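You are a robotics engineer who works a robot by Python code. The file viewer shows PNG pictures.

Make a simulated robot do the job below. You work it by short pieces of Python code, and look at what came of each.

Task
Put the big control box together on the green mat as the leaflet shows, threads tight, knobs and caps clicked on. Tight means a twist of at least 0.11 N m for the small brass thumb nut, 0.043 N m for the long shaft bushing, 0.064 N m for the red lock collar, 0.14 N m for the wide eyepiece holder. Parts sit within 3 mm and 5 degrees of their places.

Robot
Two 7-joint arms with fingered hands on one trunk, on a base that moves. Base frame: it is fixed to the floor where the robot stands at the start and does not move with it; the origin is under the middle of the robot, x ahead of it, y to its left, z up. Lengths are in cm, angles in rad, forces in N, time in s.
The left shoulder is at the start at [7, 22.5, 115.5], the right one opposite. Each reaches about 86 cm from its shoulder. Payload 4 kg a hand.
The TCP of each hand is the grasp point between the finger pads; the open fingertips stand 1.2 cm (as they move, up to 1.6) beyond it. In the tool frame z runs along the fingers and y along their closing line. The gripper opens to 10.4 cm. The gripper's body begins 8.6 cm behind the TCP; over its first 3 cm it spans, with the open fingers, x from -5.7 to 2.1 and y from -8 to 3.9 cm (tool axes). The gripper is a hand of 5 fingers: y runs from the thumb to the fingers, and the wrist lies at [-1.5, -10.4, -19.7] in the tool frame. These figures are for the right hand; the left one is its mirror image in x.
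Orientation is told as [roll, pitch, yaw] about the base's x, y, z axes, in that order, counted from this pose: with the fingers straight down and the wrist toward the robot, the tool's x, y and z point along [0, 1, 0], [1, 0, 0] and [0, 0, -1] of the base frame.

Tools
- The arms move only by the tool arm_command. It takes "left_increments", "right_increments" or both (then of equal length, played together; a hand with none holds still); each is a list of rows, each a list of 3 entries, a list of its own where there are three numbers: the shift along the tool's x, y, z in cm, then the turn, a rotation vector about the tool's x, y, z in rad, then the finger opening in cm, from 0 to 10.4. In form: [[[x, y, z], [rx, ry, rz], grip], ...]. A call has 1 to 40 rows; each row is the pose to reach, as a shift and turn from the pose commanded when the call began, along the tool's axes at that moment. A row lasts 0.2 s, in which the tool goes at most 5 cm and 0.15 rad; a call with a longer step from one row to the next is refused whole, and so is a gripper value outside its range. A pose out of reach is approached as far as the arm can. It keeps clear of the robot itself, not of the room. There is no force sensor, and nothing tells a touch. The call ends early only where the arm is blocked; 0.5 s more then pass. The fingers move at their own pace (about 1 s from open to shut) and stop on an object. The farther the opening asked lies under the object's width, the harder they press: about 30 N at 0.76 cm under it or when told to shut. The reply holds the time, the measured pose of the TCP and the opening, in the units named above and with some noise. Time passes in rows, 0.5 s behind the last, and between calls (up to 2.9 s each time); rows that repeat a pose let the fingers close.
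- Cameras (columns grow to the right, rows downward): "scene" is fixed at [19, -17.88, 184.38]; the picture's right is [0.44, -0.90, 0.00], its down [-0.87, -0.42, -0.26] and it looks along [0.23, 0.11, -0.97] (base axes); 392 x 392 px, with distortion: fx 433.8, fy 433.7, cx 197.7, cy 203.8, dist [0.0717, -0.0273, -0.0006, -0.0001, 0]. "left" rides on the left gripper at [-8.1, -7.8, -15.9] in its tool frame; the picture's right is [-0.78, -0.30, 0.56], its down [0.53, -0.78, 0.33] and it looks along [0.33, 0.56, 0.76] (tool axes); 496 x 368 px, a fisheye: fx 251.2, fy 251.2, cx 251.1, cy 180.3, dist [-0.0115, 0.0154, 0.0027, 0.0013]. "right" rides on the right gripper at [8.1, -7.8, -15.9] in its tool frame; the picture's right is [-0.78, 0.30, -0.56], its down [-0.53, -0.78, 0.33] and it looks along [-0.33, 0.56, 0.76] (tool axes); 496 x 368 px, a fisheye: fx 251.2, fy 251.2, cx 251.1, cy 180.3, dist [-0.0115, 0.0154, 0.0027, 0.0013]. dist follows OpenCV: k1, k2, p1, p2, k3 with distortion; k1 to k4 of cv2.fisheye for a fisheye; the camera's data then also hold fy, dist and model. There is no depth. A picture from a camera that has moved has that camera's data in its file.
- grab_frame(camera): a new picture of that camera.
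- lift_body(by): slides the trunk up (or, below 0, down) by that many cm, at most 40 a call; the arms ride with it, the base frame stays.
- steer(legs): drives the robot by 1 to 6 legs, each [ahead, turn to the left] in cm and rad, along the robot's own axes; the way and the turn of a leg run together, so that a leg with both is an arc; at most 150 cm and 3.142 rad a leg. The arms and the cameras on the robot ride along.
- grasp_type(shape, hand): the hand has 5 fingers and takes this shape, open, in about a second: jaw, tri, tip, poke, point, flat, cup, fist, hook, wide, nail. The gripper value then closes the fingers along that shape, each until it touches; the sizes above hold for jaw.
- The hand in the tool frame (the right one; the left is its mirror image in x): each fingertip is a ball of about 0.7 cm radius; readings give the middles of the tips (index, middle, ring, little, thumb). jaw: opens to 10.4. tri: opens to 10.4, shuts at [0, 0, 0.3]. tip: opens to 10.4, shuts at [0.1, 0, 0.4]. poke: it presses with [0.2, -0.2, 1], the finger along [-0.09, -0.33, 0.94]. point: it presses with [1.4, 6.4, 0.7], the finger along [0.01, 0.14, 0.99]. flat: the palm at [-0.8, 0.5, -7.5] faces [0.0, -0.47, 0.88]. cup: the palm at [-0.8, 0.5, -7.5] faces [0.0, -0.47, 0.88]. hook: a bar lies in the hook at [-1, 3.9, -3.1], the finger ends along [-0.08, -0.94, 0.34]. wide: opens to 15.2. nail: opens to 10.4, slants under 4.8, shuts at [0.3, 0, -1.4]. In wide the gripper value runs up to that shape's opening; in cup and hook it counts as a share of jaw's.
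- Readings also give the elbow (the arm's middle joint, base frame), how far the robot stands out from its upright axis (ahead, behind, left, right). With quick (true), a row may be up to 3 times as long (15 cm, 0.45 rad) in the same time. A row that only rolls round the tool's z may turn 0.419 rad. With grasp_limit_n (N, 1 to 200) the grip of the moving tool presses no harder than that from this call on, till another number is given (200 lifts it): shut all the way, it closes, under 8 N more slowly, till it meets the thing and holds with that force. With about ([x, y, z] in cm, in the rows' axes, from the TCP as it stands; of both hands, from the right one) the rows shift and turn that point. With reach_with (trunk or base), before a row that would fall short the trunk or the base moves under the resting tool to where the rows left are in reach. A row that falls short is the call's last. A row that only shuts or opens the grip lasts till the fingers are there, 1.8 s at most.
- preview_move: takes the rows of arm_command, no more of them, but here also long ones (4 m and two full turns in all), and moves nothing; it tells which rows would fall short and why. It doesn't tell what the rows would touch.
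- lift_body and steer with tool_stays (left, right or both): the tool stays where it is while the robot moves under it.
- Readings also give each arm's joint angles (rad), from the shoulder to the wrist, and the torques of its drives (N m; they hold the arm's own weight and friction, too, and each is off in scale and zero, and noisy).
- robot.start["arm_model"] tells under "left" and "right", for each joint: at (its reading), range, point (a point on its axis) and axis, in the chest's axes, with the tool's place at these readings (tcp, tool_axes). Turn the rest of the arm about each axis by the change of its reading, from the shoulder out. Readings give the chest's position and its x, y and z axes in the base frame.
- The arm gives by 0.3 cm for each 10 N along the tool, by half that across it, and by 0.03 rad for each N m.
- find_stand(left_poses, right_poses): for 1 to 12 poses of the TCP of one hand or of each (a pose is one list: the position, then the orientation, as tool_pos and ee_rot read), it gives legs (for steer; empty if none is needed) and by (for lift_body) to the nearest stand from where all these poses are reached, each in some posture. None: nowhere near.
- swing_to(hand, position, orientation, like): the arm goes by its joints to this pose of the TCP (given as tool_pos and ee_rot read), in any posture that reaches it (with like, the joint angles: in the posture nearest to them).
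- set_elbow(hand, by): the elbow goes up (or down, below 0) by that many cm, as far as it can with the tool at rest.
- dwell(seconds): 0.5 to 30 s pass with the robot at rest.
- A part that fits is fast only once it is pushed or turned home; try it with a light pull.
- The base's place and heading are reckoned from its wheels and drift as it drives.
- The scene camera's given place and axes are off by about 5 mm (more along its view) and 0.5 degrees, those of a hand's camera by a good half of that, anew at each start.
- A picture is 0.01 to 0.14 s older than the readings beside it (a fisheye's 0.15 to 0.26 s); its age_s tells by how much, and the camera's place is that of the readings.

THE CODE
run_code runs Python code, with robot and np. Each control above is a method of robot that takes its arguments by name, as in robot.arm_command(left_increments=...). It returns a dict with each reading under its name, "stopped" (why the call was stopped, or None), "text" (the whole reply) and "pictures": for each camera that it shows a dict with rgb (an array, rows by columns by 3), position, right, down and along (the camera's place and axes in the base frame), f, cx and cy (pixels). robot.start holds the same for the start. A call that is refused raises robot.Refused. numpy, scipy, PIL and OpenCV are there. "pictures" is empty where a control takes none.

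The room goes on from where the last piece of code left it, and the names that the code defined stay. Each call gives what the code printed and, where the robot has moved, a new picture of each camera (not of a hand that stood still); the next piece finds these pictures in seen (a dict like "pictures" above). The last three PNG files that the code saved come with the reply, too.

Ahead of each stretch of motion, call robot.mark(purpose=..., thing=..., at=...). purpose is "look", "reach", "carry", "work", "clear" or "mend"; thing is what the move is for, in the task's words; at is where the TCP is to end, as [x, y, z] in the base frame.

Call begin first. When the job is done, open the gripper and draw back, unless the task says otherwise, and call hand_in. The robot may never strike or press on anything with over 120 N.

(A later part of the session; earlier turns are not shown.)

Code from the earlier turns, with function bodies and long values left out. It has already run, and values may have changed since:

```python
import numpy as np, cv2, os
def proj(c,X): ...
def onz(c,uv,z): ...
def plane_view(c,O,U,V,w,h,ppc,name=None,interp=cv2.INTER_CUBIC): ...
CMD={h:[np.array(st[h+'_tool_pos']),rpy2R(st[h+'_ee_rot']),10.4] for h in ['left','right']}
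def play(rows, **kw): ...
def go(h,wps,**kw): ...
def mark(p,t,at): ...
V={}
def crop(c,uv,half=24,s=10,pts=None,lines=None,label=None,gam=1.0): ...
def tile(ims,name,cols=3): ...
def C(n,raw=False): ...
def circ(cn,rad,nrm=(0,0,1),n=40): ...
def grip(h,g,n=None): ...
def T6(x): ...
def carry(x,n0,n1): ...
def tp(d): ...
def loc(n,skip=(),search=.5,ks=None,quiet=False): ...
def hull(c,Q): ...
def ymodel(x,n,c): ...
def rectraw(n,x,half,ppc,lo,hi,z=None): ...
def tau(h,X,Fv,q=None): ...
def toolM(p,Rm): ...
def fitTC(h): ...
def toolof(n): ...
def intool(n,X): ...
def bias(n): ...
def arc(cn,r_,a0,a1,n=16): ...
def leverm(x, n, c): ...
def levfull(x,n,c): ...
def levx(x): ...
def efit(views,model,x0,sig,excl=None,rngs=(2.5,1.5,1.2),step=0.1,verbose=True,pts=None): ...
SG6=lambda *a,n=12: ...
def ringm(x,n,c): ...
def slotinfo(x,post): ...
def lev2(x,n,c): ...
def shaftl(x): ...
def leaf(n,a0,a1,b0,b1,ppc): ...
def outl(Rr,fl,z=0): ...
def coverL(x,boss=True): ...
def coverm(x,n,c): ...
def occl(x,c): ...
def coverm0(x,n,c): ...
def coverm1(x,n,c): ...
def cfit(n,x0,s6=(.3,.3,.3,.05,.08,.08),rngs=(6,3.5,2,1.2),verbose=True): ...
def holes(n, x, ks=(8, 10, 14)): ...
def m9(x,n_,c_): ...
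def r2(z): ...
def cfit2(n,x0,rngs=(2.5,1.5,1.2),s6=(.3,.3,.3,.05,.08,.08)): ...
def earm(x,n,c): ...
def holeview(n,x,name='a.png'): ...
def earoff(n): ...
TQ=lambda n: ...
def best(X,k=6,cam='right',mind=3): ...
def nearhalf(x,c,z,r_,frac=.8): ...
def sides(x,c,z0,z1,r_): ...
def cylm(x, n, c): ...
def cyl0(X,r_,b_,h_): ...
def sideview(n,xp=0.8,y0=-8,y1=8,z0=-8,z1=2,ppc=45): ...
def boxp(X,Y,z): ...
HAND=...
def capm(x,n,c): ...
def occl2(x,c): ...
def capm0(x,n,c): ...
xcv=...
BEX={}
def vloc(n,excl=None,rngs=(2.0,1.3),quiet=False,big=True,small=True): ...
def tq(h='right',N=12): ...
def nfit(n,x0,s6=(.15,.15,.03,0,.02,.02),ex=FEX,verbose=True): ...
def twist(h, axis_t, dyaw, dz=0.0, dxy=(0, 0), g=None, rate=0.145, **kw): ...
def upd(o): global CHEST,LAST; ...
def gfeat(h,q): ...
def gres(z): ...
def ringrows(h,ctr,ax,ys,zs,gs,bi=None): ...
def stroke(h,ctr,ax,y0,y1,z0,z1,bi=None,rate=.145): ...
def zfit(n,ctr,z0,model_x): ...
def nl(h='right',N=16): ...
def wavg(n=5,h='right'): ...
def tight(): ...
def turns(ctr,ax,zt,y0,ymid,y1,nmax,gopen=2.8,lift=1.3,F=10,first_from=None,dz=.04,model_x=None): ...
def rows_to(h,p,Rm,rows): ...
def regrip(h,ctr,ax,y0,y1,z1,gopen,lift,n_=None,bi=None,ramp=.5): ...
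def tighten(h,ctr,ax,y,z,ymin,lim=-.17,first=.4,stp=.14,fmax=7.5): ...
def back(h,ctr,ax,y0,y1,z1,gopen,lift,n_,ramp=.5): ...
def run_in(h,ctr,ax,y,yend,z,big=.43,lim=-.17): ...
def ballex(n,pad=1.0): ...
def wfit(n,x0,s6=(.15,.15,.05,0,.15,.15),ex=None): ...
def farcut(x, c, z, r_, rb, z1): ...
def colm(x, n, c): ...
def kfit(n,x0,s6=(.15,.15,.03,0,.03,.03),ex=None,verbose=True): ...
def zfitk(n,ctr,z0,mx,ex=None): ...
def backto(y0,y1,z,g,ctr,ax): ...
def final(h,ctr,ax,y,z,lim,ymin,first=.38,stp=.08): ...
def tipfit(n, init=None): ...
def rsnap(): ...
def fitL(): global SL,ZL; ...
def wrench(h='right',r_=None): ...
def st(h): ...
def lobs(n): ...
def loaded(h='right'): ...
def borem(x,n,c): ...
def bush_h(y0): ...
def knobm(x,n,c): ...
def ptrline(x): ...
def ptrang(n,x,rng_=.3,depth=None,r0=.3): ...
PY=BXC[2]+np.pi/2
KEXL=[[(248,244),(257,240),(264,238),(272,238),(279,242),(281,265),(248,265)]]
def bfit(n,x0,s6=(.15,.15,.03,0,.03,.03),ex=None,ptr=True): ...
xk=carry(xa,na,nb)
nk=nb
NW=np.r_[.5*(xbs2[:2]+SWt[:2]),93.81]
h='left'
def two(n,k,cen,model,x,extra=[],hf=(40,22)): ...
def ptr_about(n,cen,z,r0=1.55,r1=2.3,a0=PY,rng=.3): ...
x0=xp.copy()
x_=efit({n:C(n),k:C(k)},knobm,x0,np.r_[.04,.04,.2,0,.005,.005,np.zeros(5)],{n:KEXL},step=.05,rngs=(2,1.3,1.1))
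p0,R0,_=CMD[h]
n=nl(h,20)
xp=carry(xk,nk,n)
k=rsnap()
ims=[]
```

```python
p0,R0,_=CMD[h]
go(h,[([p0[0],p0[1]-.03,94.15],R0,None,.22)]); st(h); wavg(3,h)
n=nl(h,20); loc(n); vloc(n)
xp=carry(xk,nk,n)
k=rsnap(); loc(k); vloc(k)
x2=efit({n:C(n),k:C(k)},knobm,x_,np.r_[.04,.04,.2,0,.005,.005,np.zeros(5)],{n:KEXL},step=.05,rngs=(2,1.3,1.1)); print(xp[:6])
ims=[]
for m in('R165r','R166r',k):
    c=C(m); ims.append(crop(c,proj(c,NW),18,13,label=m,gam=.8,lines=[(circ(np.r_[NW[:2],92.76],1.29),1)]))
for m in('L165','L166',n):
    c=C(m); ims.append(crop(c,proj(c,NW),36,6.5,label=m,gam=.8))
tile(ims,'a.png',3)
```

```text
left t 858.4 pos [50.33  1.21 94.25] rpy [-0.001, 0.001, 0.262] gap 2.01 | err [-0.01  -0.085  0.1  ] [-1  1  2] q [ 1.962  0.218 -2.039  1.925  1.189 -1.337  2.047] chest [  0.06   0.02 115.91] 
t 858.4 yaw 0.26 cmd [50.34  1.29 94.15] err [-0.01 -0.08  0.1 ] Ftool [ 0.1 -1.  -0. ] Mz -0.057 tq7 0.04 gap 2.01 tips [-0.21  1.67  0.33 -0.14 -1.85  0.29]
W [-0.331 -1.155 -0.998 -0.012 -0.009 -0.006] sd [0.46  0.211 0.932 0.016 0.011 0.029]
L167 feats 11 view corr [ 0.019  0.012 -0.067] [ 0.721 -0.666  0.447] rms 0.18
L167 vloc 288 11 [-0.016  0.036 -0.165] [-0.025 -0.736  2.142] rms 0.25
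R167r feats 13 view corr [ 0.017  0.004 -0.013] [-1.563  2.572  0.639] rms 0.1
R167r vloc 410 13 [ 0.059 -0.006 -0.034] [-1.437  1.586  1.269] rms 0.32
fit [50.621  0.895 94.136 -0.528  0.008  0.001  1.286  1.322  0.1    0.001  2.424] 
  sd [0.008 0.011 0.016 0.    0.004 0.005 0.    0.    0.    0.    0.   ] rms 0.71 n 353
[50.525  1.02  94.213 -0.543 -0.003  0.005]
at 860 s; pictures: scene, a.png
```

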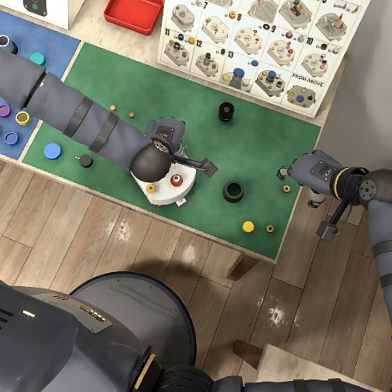

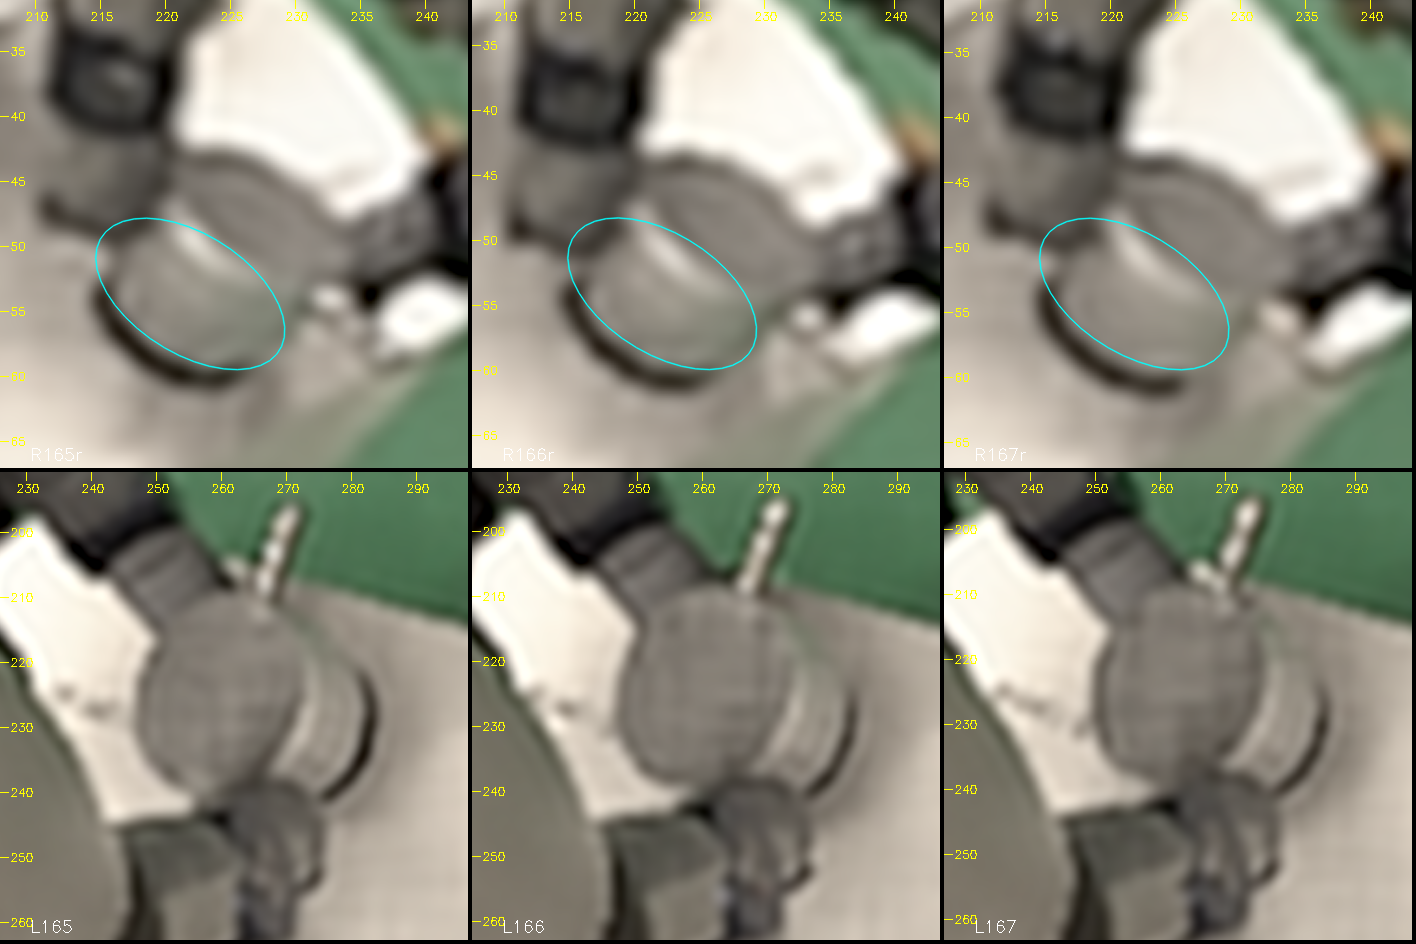

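```python
print(xcv)
def boxfit(ns,x0=None,big=True,small=True,s6=(.3,.3,0,.03,0,0)):
    x0=xcv if x0 is None else x0
    for m in ns: loc(m)
    def mod(x,n,c):
        T=T6(x); L0=coverL(x); return [T(l_) for l_ in L0[:4]+([L0[8]] if big else [])+([L0[10]] if small else [])]
    ex={}
    for m in ns:
        c=C(m); ex[m]=(HAND if V[m]['cam']=='right' else [[(502-u,v) for u,v in HAND[0]]])+[hull(c,np.vstack([circ(np.r_[q_[:2],z0],r_+.3),circ(np.r_[q_[:2],z1],r_+.3)])) for q_,r_,z0,z1 in BEX.values()]
    x=efit({m:C(m) for m in ns},mod,x0,np.r_[s6,np.zeros(len(x0)-6)],ex,step=.12,verbose=False)
    print(ns,x[:6]-xcv[:6]); return x,mod
for m in('R162r','R164r','R165r','R166r','R167r','L162','L165','L166','L167'): xx,mod=boxfit([m])
ims=[]
for m in('R164r','R167r'):
    c=C(m); ims.append(crop(c,proj(c,boxp(0,0,91)),(60,50),7,label=m,gam=.8,lines=mod(xcv,m,c)))
for m in('L164','L167'):
    c=C(m); ims.append(crop(c,proj(c,boxp(0,0,91)),(105,87.5),4,label=m,gam=.8,lines=mod(xcv,m,c)))
tile(ims,'a.png',2)
```

```text
[46.737  3.183 92.132 -2.1   -0.003  0.001  8.234  6.235  5.424  1.017  0.001  4.4   -3.973 -4.803  4.018 -4.775  0.302  0.309  0.24   0.015 -1.576  1.987
  2.025  1.468 -5.769 -0.394  0.783  0.765  0.764  1.8  ]
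R162r feats 13 view corr [0.002 0.011 0.016] [-0.509  0.189 -0.572] rms 0.1
['R162r'] [-0.009 -0.05   0.    -0.008  0.     0.   ]
R164r feats 13 view corr [0.006 0.009 0.014] [-0.424  0.383 -0.446] rms 0.11
['R164r'] [-0.021 -0.044  0.    -0.009  0.     0.   ]
R165r feats 14 view corr [-0.005 -0.035  0.005] [ 1.205  0.341 -0.009] rms 0.14
['R165r'] [ 0.006 -0.084  0.    -0.004  0.     0.   ]
R166r feats 13 view corr [ 0.066 -0.02   0.101] [-0.873  1.977 -0.44 ] rms 0.14
['R166r'] [-0.039 -0.075  0.    -0.01   0.     0.   ]
R167r feats 13 view corr [ 0.017  0.004 -0.013] [-1.565  2.572  0.639] rms 0.1
['R167r'] [-0.005 -0.071  0.    -0.007  0.     0.   ]
L162 feats 12 view corr [ 0.026 -0.023 -0.058] [ 1.7    1.002 -0.95 ] rms 0.19
['L162'] [ 0.049  0.042  0.    -0.01   0.     0.   ]
L165 feats 11 view corr [ 0.031 -0.024 -0.038] [ 0.985  1.214 -0.944] rms 0.19
['L165'] [ 0.015  0.049  0.    -0.01   0.     0.   ]
L166 feats 11 view corr [ 0.015 -0.009 -0.07 ] [ 1.412  0.059 -1.326] rms 0.2
['L166'] [ 0.091  0.013  0.    -0.011  0.     0.   ]
L167 feats 11 view corr [ 0.02   0.012 -0.067] [ 0.721 -0.668  0.444] rms 0.18
['L167'] [ 0.092 -0.037  0.    -0.011  0.     0.   ]
at 860 s; pictures: a.png
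```

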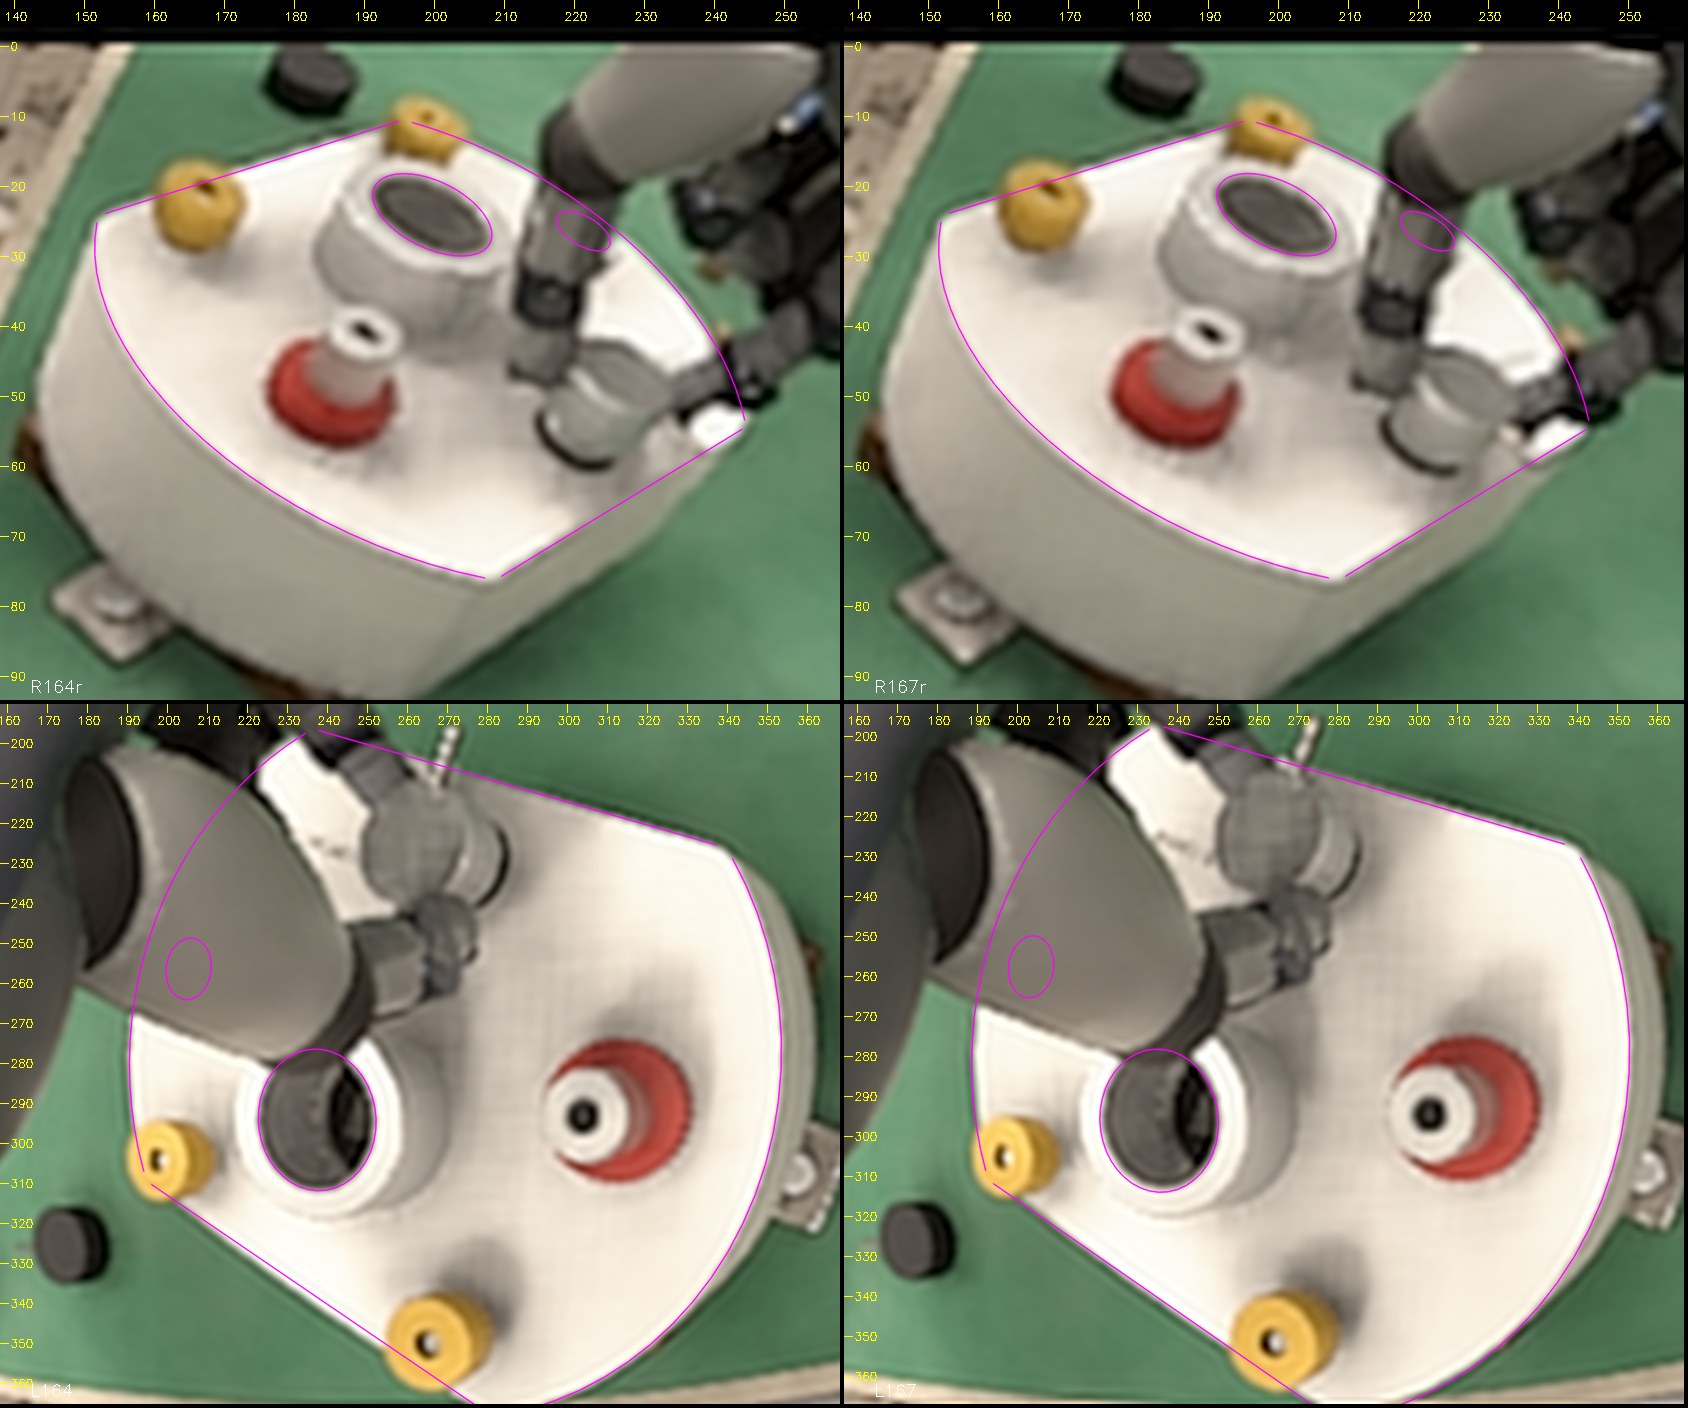

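```python
p0,R0,_=CMD[h]
go(h,[(p0+[-.03,.05,.28],R0,None,.14)]); st(h); wavg(3,h)
n=nl(h,20); loc(n); vloc(n)
xp=carry(xk,nk,n)
k=rsnap(); loc(k); vloc(k)
x2=efit({n:C(n),k:C(k)},knobm,x2,np.r_[.1,.1,.2,0,.005,.005,np.zeros(5)],{n:KEXL},step=.05,rngs=(2,1.3,1.1)); print(xp[:6])
ims=[]
for m in('R165r','R167r',k):
    c=C(m); ims.append(crop(c,proj(c,NW),18,13,label=m,gam=.8,lines=[(circ(np.r_[NW[:2],92.76],1.29),1)]))
for m in('L165','L167',n):
    c=C(m); ims.append(crop(c,proj(c,NW),36,6.5,label=m,gam=.8))
tile(ims,'a.png',3)
```

```text
left t 861.4 pos [50.25  1.36 94.31] rpy [0.001, 0.003, 0.262] gap 1.95 | err [-0.06   0.015 -0.12 ] [0 3 2] q [ 1.963  0.22  -2.035  1.929  1.192 -1.339  2.042] chest [  0.1    0.01 115.92] 
t 861.4 yaw 0.26 cmd [50.31  1.34 94.43] err [-0.06  0.02 -0.12] Ftool [-0.2 -0.2 -4. ] Mz 0.027 tq7 0.19 gap 1.95 tips [-0.33  1.65  0.42 -0.23 -1.8   0.31]
W [ 0.882 -0.941  3.837 -0.005 -0.002  0.01 ] sd [0.175 0.175 0.141 0.006 0.01  0.017]
L168 feats 11 view corr [ 0.021 -0.003 -0.053] [ 0.362  0.737 -1.585] rms 0.18
L168 vloc 295 11 [ 0.02   0.007 -0.12 ] [-0.285  0.604 -1.407] rms 0.25
R168r feats 13 view corr [ 0.021  0.004 -0.011] [-1.52   2.537  0.637] rms 0.11
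R168r vloc 413 13 [ 0.068 -0.002 -0.032] [-1.335  1.476  1.277] rms 0.36
fit [50.647  0.82  94.216 -0.528 -0.001 -0.002  1.286  1.322  0.1    0.001  2.424] 
  sd [0.008 0.011 0.017 0.    0.004 0.005 0.    0.    0.    0.    0.   ] rms 0.69 n 374
[50.502  1.057 94.366 -0.543 -0.003  0.006]
at 864 s; pictures: scene, a.png
```

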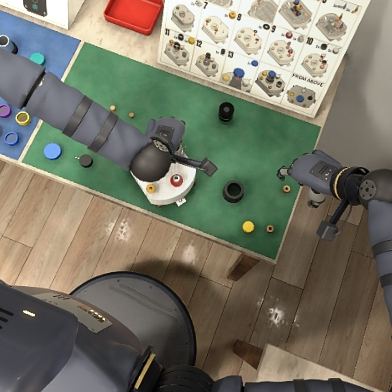

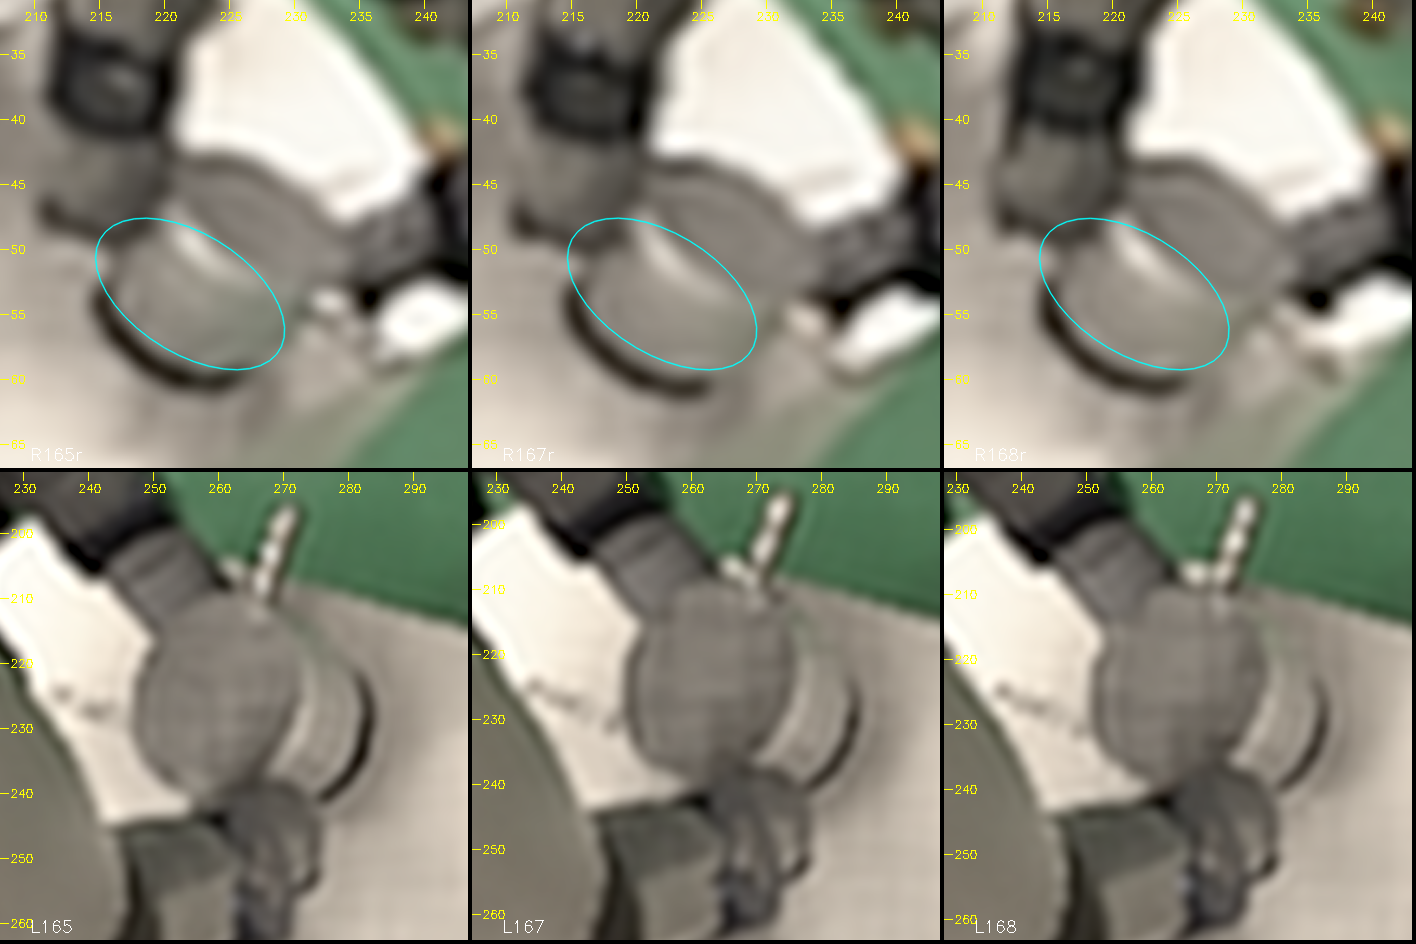

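```python
p0,R0,_=CMD[h]
mark('clear','white knob',p0+[0,0,3])
play({h:[(p0+[0,0,-.25],R0,0.)]},grasp_limit_n=8)
go(h,[(p0+[0,0,-.25],R0,3.2),(p0+[0,0,-.2],R0,4.0),(p0+[0,0,3],R0,4.2,1.2)])
n=nl(h,20); loc(n); vloc(n)
k=rsnap(); loc(k); vloc(k)
x3=efit({n:C(n),k:C(k)},knobm,x_,np.r_[.1,.1,.2,0,.02,.02,np.zeros(5)],{},step=.05,rngs=(2,1.3,1.1))
print(ptrang(n,x3),ptrang(k,x3))
two(n,k,NW+[0,0,.2],knobm,x3,[ptrline(x3),(circ(NW,.79),1)],hf=(32,18))
```

```text
left t 866.4 pos [50.19  1.34 97.58] rpy [-0.001, 0.001, 0.262] gap 4.17 | err [-0.12  -0.005  0.15 ] [-1  1  2] q [ 2.011  0.243 -1.984  1.932  1.253 -1.37   1.993] chest [  0.06   0.01 115.92] 
L169 feats 13 view corr [ 0.001  0.038 -0.042] [-0.643 -0.064 -0.169] rms 0.12
L169 vloc 317 13 [-0.005  0.095 -0.079] [ 0.146 -0.232  0.074] rms 0.31
R169r feats 13 view corr [ 0.022  0.008 -0.009] [-1.532  2.467  0.783] rms 0.11
R169r vloc 433 13 [ 0.065  0.004 -0.028] [-1.321  1.479  1.373] rms 0.29
fit [50.493  1.097 94.091 -0.528  0.056 -0.013  1.286  1.322  0.1    0.001  2.424] 
  sd [0.008 0.012 0.014 0.    0.007 0.009 0.    0.    0.    0.    0.   ] rms 0.59 n 427
(np.float64(-0.4719057511191049), np.float32(136.59167)) (np.float64(-0.531905751119105), np.float32(68.444))
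at 867 s; pictures: scene, left, a.png
```

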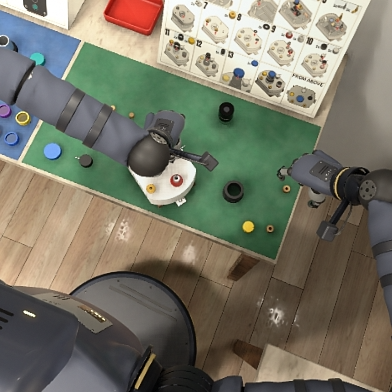

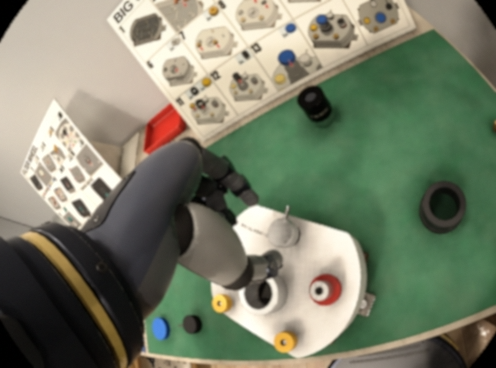

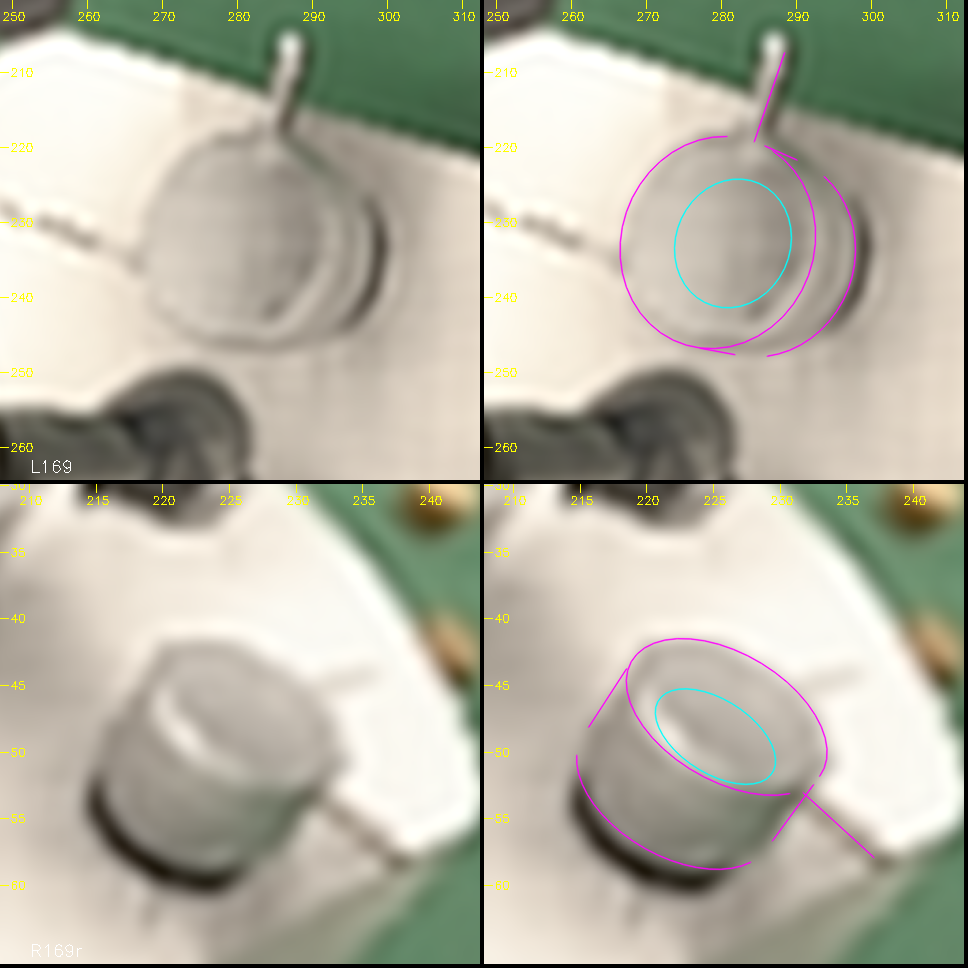

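```python
def ptrfit(ns,cen,z,a0,r0=1.5,r1=2.3):
    # pointer as a line: heading and height fitted in several views
    best_=None; an=a0+np.arange(-.25,.25,.005); rr=np.linspace(r0,r1,10); S={}
    for dz in np.arange(-.3,.31,.03):
        tot=0
        for m in ns:
            c=C(m)
            def smp(off):
                Q=np.stack([cen[0]+rr[None]*np.cos(an[:,None])-off*np.sin(an[:,None]),cen[1]+rr[None]*np.sin(an[:,None])+off*np.cos(an[:,None]),np.full((len(an),len(rr)),z+dz)],-1)
                q=proj(c,Q).astype(np.float32); return cv2.remap(c['rgbf'],q[...,0],q[...,1],cv2.INTER_CUBIC)
            sc=np.linalg.norm((smp(0)-(smp(-.27)+smp(.27))/2).mean(1),axis=1); tot=tot+sc/sc.max()
        j=tot.argmax()
        if best_ is None or tot[j]>best_[0]: best_=(tot[j],an[j],z+dz)
    return np.round(best_,3)
print(ptrfit(['L169','R169r'],NW,94.0,PY),ptrfit(['L169','R169r'],x3,94.0,PY))
print(tp({'L169':(287,206.6),'R169r':(238,58.3)}),tp({'L169':(285.6,218.5),'R169r':(231.6,53.2)}))
ex=boxp(1,0,0)-boxp(0,0,0); ey=boxp(0,1,0)-boxp(0,0,0)
ims=[plane_view(C(m),boxp(-9,8,92.13),ex,-ey,18,16,30,None,cv2.INTER_LANCZOS4) for m in('L169','R169r','R141')]
ims.append(leaf('L169',.8,1,.62,1,30))
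tile([np.clip(i,0,255).astype(np.uint8) for i in ims],'a.png',2)
print([m for m in V][:40])
```

```text
[ 1.998 -0.398 93.88 ] [ 1.999 -0.443 93.91 ]
(array([52.784,  0.061, 93.909]), np.float64(0.4)) (array([51.585,  0.285, 94.098]), np.float64(0.3))
['S0', 'R0', 'L0', 'R1', 'L1', 'S1', 'R2', 'L2', 'S2', 'R2b', 'R2c', 'R3', 'R4', 'R5', 'R6', 'R7', 'R8', 'R9', 'R10', 'R11', 'R12', 'R13', 'R14', 'R15', 'R16', 'R16b', 'L3', 'S3', 'R17', 'R18', 'R19', 'R20', 'R21', 'R22', 'R23', 'R24', 'R25', 'R26', 'R27', 'R28']
at 867 s; pictures: a.png
```

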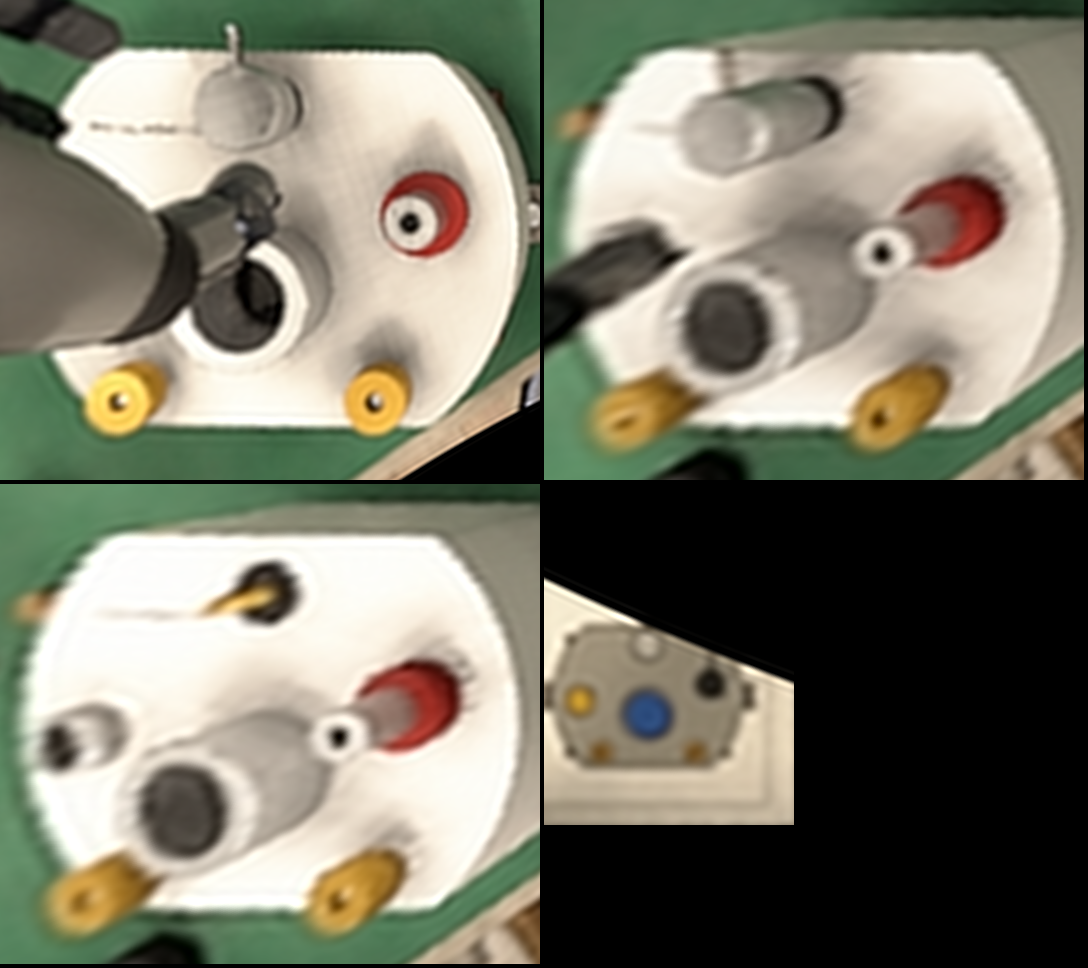

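```python
ims=[]
for m,z in (('L161',96.0),('L162',95.1),('L163',94.72),('L164',94.2),('L165',94.0),('L166',93.98),('L167',94.03),('L168',94.1),('L169',94.0),('R169r',94.0)):
    O_=np.r_[NW[:2],z]-2*ex+3*ey
    im=plane_view(C(m),O_,ex,-ey,4,4.6,80,None,cv2.INTER_LANCZOS4).copy()
    cv2.line(im,(160,0),(160,368),(255,0,255),1); cv2.circle(im,(160,240),103,(0,255,255),1,cv2.LINE_AA); cv2.putText(im,m,(5,15),0,.5,(255,255,0),1)
    ims.append(im)
tile(ims,'a.png',5)
```

```text
at 867 s; pictures: a.png
```

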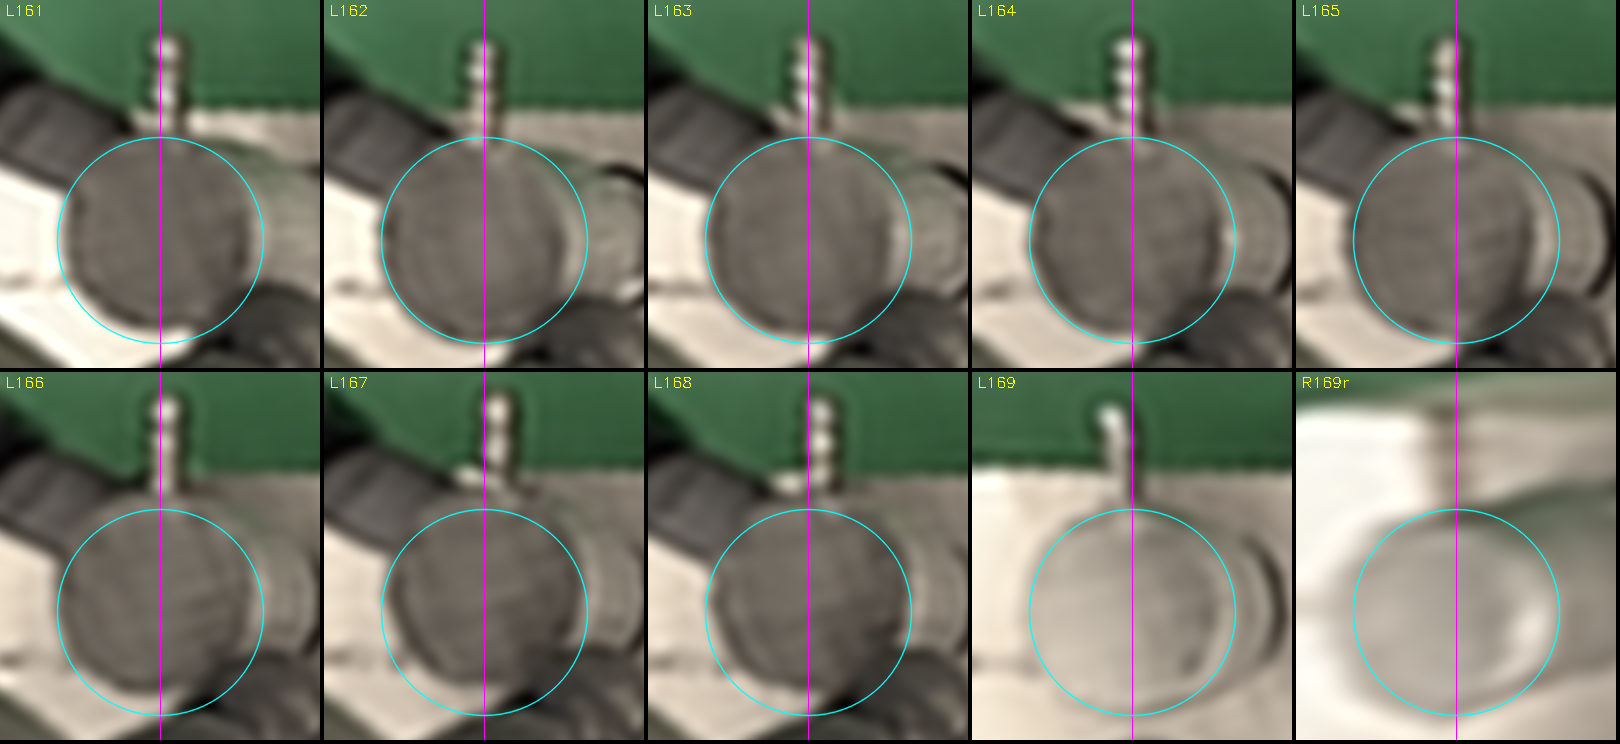

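```python
def ptrview(items,cen,name='a.png',cols=5,R_=1.29):
    ims=[]
    for m,z in items:
        O_=np.r_[cen[:2],z]-2*ex+3.2*ey
        im=plane_view(C(m),O_,ex,-ey,4,5,80,None,cv2.INTER_LANCZOS4).copy()
        cv2.line(im,(160,0),(160,400),(255,0,255),1); cv2.circle(im,(160,256),int(R_*80),(0,255,255),1,cv2.LINE_AA); cv2.putText(im,m,(5,15),0,.5,(255,255,0),1)
        ims.append(im)
    tile(ims,name,cols)
p0,R0,_=CMD[h]
pt=np.array([50.36,1.31,94.05])
mark('mend','white knob',pt)
go(h,[(pt+[0,0,.8],R0,3.8,1.3),(pt,R0,3.5,.5)])
n0=nl(h,20); loc(n0); vloc(n0); print('knob in tool',intool(n0,np.r_[NW[:2],94.09])); st(h)
ptrview([('L164',94.2),('L169',94.0),(n0,94.0)],NW)
```

```text
left t 868.2 pos [50.39  1.23 94.1 ] rpy [-0.001, 0.001, 0.262] gap 3.42 | err [ 0.03 -0.08  0.05] [-1  1  2] q [ 1.95   0.218 -2.035  1.925  1.178 -1.342  2.047] chest [  0.03  -0.02 116.11] 
L170 feats 11 view corr [ 0.058  0.016 -0.065] [0.419 1.44  1.557] rms 0.22
L170 vloc 284 11 [ 0.104  0.041 -0.17 ] [-0.35   0.201  1.309] rms 0.25
knob in tool [-0.017 -0.002  0.132]
t 868.7 yaw 0.26 cmd [50.36  1.31 94.05] err [ 0.02 -0.08  0.05] Ftool [ 0.5 -0.5 -0.6] Mz -0.002 tq7 0.09 gap 3.42 tips [-0.02  2.42  0.4   0.04 -2.56  0.29]
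at 869 s; pictures: scene, left, a.png
```

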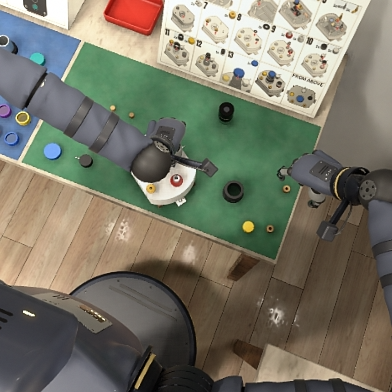

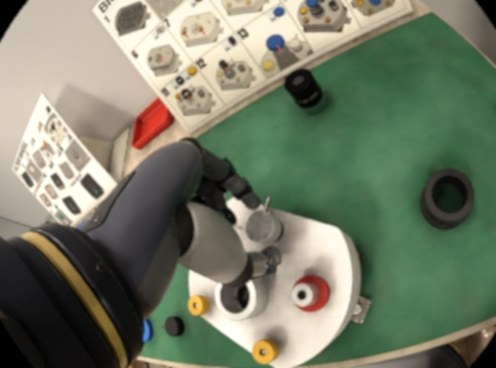

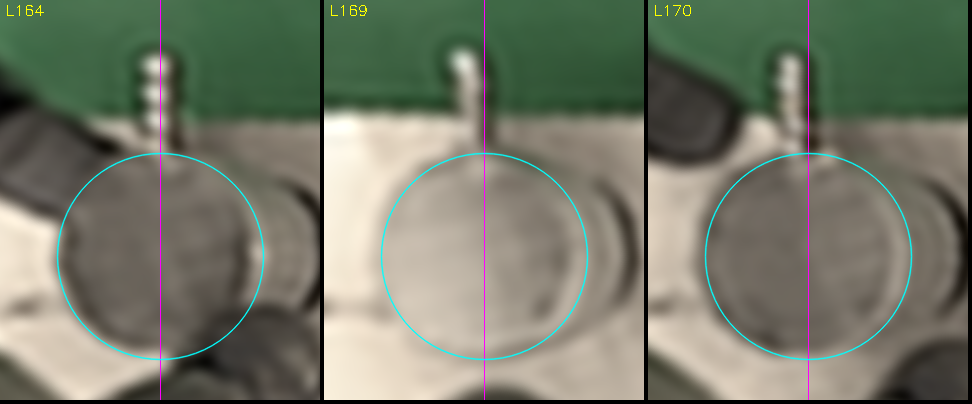

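```python
import matplotlib; matplotlib.use('Agg')
import matplotlib.pyplot as plt
fig,ax_=plt.subplots(1,2,figsize=(13,5))
for m,z in (('L162',95.1),('L163',94.72),('L164',94.2),('L165',94.0),('L169',94.0),('L170',94.0)):
    O_=np.r_[NW[:2],z]-2*ex+3.2*ey
    im=plane_view(C(m),O_,ex,-ey,4,5,80,None,cv2.INTER_LANCZOS4).astype(float)
    g=im[...,0]; xs=np.arange(320)/80-2
    pr=g[60:105].mean(0); ax_[0].plot(xs,pr,label=m)
    ax_[1].plot(xs,g[246:266].mean(0),label=m)
    w=np.clip(pr-np.median(pr)-10,0,None)*(np.abs(xs)<.6); cx_=(w*xs).sum()/w.sum()
    rowc=[]
    for r_ in range(55,112,8):
        q=g[r_:r_+8].mean(0); w=np.clip(q-np.median(q)-10,0,None)*(np.abs(xs)<.6); rowc.append((w*xs).sum()/w.sum())
    print(m,'pointer x %.3f'%cx_,np.round(rowc,2))
ax_[0].set_xlim(-.8,.8); ax_[0].legend(); ax_[0].grid(); ax_[1].grid(); fig.savefig('a.png',dpi=90)
```

```text
Traceback (most recent call last):
  File "code239", line 1, in <module>
    import matplotlib; matplotlib.use('Agg')
    ^^^^^^^^^^^^^^^^^
ModuleNotFoundError: No module named 'matplotlib'
at 869 s; pictures: none, as the robot has not moved
```

```python
def ptrprof(m,z,cen,rows=(55,112),R_=1.29):
    O_=np.r_[cen[:2],z]-2*ex+3.2*ey
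    im=plane_view(C(m),O_,ex,-ey,4,5,80,None,cv2.INTER_LANCZOS4).astype(float)
    g=im[...,0]; xs=np.arange(320)/80-2
    rowc=[]
    for r_ in range(rows[0],rows[1],8):
        q=g[r_:r_+8].mean(0); w=np.clip(q-np.median(q)-10,0,None)*(np.abs(xs)<.6); rowc.append((w*xs).sum()/w.sum())
    q=g[246:266].mean(0); d=np.gradient(q); i=np.argmin(d+1e3*(np.abs(xs+R_)>.35)); j=np.argmax(q-1e3*(np.abs(xs-R_+.1)>.25))
    print(m,'pointer x %.3f'%np.mean(rowc),np.round(rowc,2),'left edge %.3f'%xs[i],'right hl %.3f'%xs[j],'=> heading err %.3f'%(-(np.mean(rowc)-(xs[i]+R_))/2.15))
for m,z in (('L161',96.0),('L162',95.1),('L163',94.72),('L164',94.2),('L165',94.0),('L166',94.),('L167',94.),('L168',94.1),('L169',94.0),('L170',94.0)): ptrprof(m,z,NW)
```

```text
L161 pointer x 0.074 [0.07 0.08 0.1  0.09 0.08 0.07 0.05 0.05] left edge -1.238 right hl 1.275 => heading err -0.010
L162 pointer x -0.030 [-0.02 -0.01 -0.02 -0.05 -0.05 -0.03 -0.03 -0.03] left edge -1.325 right hl 1.163 => heading err -0.002
L163 pointer x -0.004 [-0.03 -0.    0.01 -0.02 -0.02  0.    0.01  0.02] left edge -1.288 right hl 1.175 => heading err 0.003
L164 pointer x -0.040 [-0.05 -0.05 -0.03 -0.04 -0.05 -0.04 -0.02 -0.05] left edge -1.300 right hl 1.250 => heading err 0.014
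L165 pointer x -0.120 [-0.11 -0.11 -0.13 -0.13 -0.12 -0.13 -0.12 -0.11] left edge -1.438 right hl 1.125 => heading err -0.013
L166 pointer x 0.073 [0.07 0.08 0.07 0.06 0.07 0.06 0.08 0.09] left edge -1.312 right hl 1.263 => heading err -0.044
L167 pointer x 0.096 [ 0.14  0.14  0.14  0.14  0.13  0.12  0.1  -0.13] left edge -1.200 right hl 1.300 => heading err -0.003
L168 pointer x 0.134 [0.15 0.14 0.13 0.15 0.15 0.14 0.15 0.06] left edge -1.225 right hl 1.375 => heading err -0.032
L169 pointer x -0.211 [-0.26 -0.23 -0.2  -0.18 -0.19 -0.19 -0.18 -0.26] left edge -1.438 right hl 1.212 => heading err 0.030
L170 pointer x -0.223 [-0.22 -0.22 -0.22 -0.23 -0.22 -0.21 -0.22 -0.25] left edge -1.413 right hl 1.150 => heading err 0.047
at 869 s; pictures: none, as the robot has not moved
```

```python
grip(h,0.,7); st(h)
n=nl(h,20); loc(n,quiet=True) if False else loc(n); vloc(n); ptrprof(n,94.0,NW)
twist(h,intool(n,np.r_[NW[:2],94.09])*[1,1,0],-.05); wavg(2,h)
n1=nl(h,20); loc(n1); vloc(n1); ptrprof(n1,94.0,NW)
ptrview([(n0,94.0),(n,94.0),(n1,94.0)],NW)
```

```text
left t 870.0 pos [50.38  1.25 94.1 ] rpy [-0.001, 0.001, 0.262] gap 2.03 | err [ 0.02 -0.06  0.05] [-1  1  2] q [ 1.95   0.218 -2.035  1.925  1.178 -1.342  2.047] chest [  0.02  -0.02 116.11] 
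   tips [[-0.09, 1.59, 0.37], [0.95, -0.31, -5.14], [2.6, -0.67, -5.96], [3.55, -0.73, -6.75], [-0.1, -1.97, 0.27]]
t 870.0 yaw 0.26 cmd [50.36  1.31 94.05] err [ 0.02 -0.06  0.05] Ftool [-0.  -0.5 -0.5] Mz 0.064 tq7 0.16 gap 2.03 tips [-0.09  1.59  0.37 -0.1  -1.97  0.27]
L171 feats 11 view corr [ 0.06   0.014 -0.065] [0.521 1.533 1.642] rms 0.22
L171 vloc 288 11 [ 0.107  0.029 -0.169] [-0.428  0.25   1.412] rms 0.26
L171 pointer x -0.102 [-0.09 -0.1  -0.12 -0.12 -0.1  -0.09 -0.1  -0.11] left edge -1.363 right hl 1.250 => heading err 0.014
t 871.1 yaw 0.21 cmd [50.36  1.31 94.05] err [ 0.02 -0.03  0.03] Ftool [ 0.2 -0.1  0.3] Mz -0.015 tq7 0.1 gap 2.02 tips [-0.02  1.69  0.34 -0.1  -1.97  0.27]
W [-0.011 -0.042 -0.112  0.006 -0.013  0.032] sd [0.084 0.245 0.382 0.002 0.003 0.087]
L172 feats 11 view corr [ 0.014 -0.026 -0.069] [ 2.485 -0.149 -0.371] rms 0.17
L172 vloc 295 11 [-0.009 -0.033 -0.198] [ 0.716 -0.318  1.109] rms 0.26
L172 pointer x -0.050 [-0.04 -0.06 -0.06 -0.04 -0.04 -0.07 -0.05 -0.04] left edge -1.350 right hl 1.212 => heading err -0.004
at 873 s; pictures: scene, left, a.png
```

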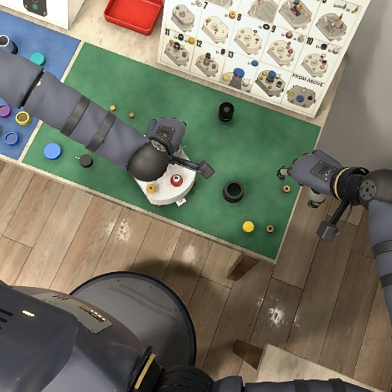

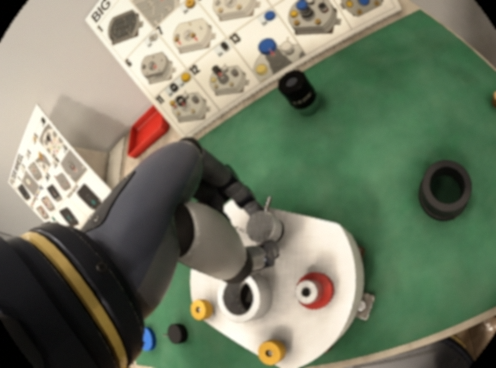

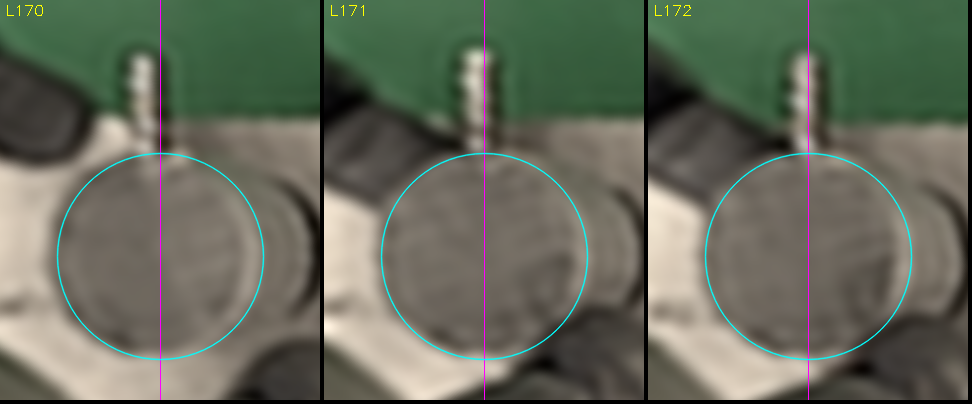

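```python
p0,R0,_=CMD[h]
k0=rsnap(); loc(k0); vloc(k0)
mark('work','white knob',p0+[0,0,.35])
go(h,[(p0+[0,0,.35],R0,None,.18)],grasp_limit_n=9); st(h); wavg(2,h)
n=nl(h,20); loc(n); vloc(n); ptrprof(n,94.0,NW)
k=rsnap(); loc(k); vloc(k)
ims=[]
for m in('R169r',k0,k):
    c=C(m); ims.append(crop(c,proj(c,NW),18,13,label=m,gam=.8,lines=[(circ(np.r_[NW[:2],92.76],1.29),1)]))
for m in('L170','L172',n):
    c=C(m); ims.append(crop(c,proj(c,NW),36,6.5,label=m,gam=.8))
tile(ims,'a.png',3)
```

```text
R172r feats 13 view corr [ 0.022  0.005 -0.009] [-1.501  2.56   0.652] rms 0.12
R172r vloc 415 13 [ 0.064 -0.001 -0.031] [-1.308  1.582  1.366] rms 0.3
left t 873.2 pos [50.47  1.21 94.27] rpy [-0.002, 0.003, 0.209] gap 1.91 | err [ 0.109 -0.099 -0.13 ] [-3  3 -1] q [ 1.953  0.236 -2.035  1.939  1.162 -1.316  2.004] chest [  0.07  -0.03 116.1 ] 
t 873.2 yaw 0.21 cmd [50.36  1.31 94.4 ] err [ 0.11 -0.1  -0.13] Ftool [ 0.9 -0.3 -5.8] Mz -0.040 tq7 0.08 gap 1.91 tips [-0.02  1.69  0.34  0.05 -1.88  0.32]
W [-0.091  0.083  0.313 -0.006  0.005  0.002] sd [0.101 0.07  0.167 0.002 0.018 0.036]
L173 feats 11 view corr [ 0.039  0.014 -0.036] [-0.305  0.813  1.016] rms 0.19
L173 vloc 300 11 [ 0.096 -0.003 -0.132] [-1.87  -0.554  0.52 ] rms 0.27
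L173 pointer x -0.226 [-0.23 -0.21 -0.22 -0.24 -0.22 -0.22 -0.24 -0.23] left edge -1.637 right hl 0.987 => heading err -0.056
R173r feats 13 view corr [ 0.02   0.007 -0.009] [-1.577  2.512  0.602] rms 0.11
R173r vloc 418 13 [ 0.064  0.    -0.03 ] [-1.412  1.51   1.246] rms 0.31
at 875 s; pictures: scene, left, a.png
```

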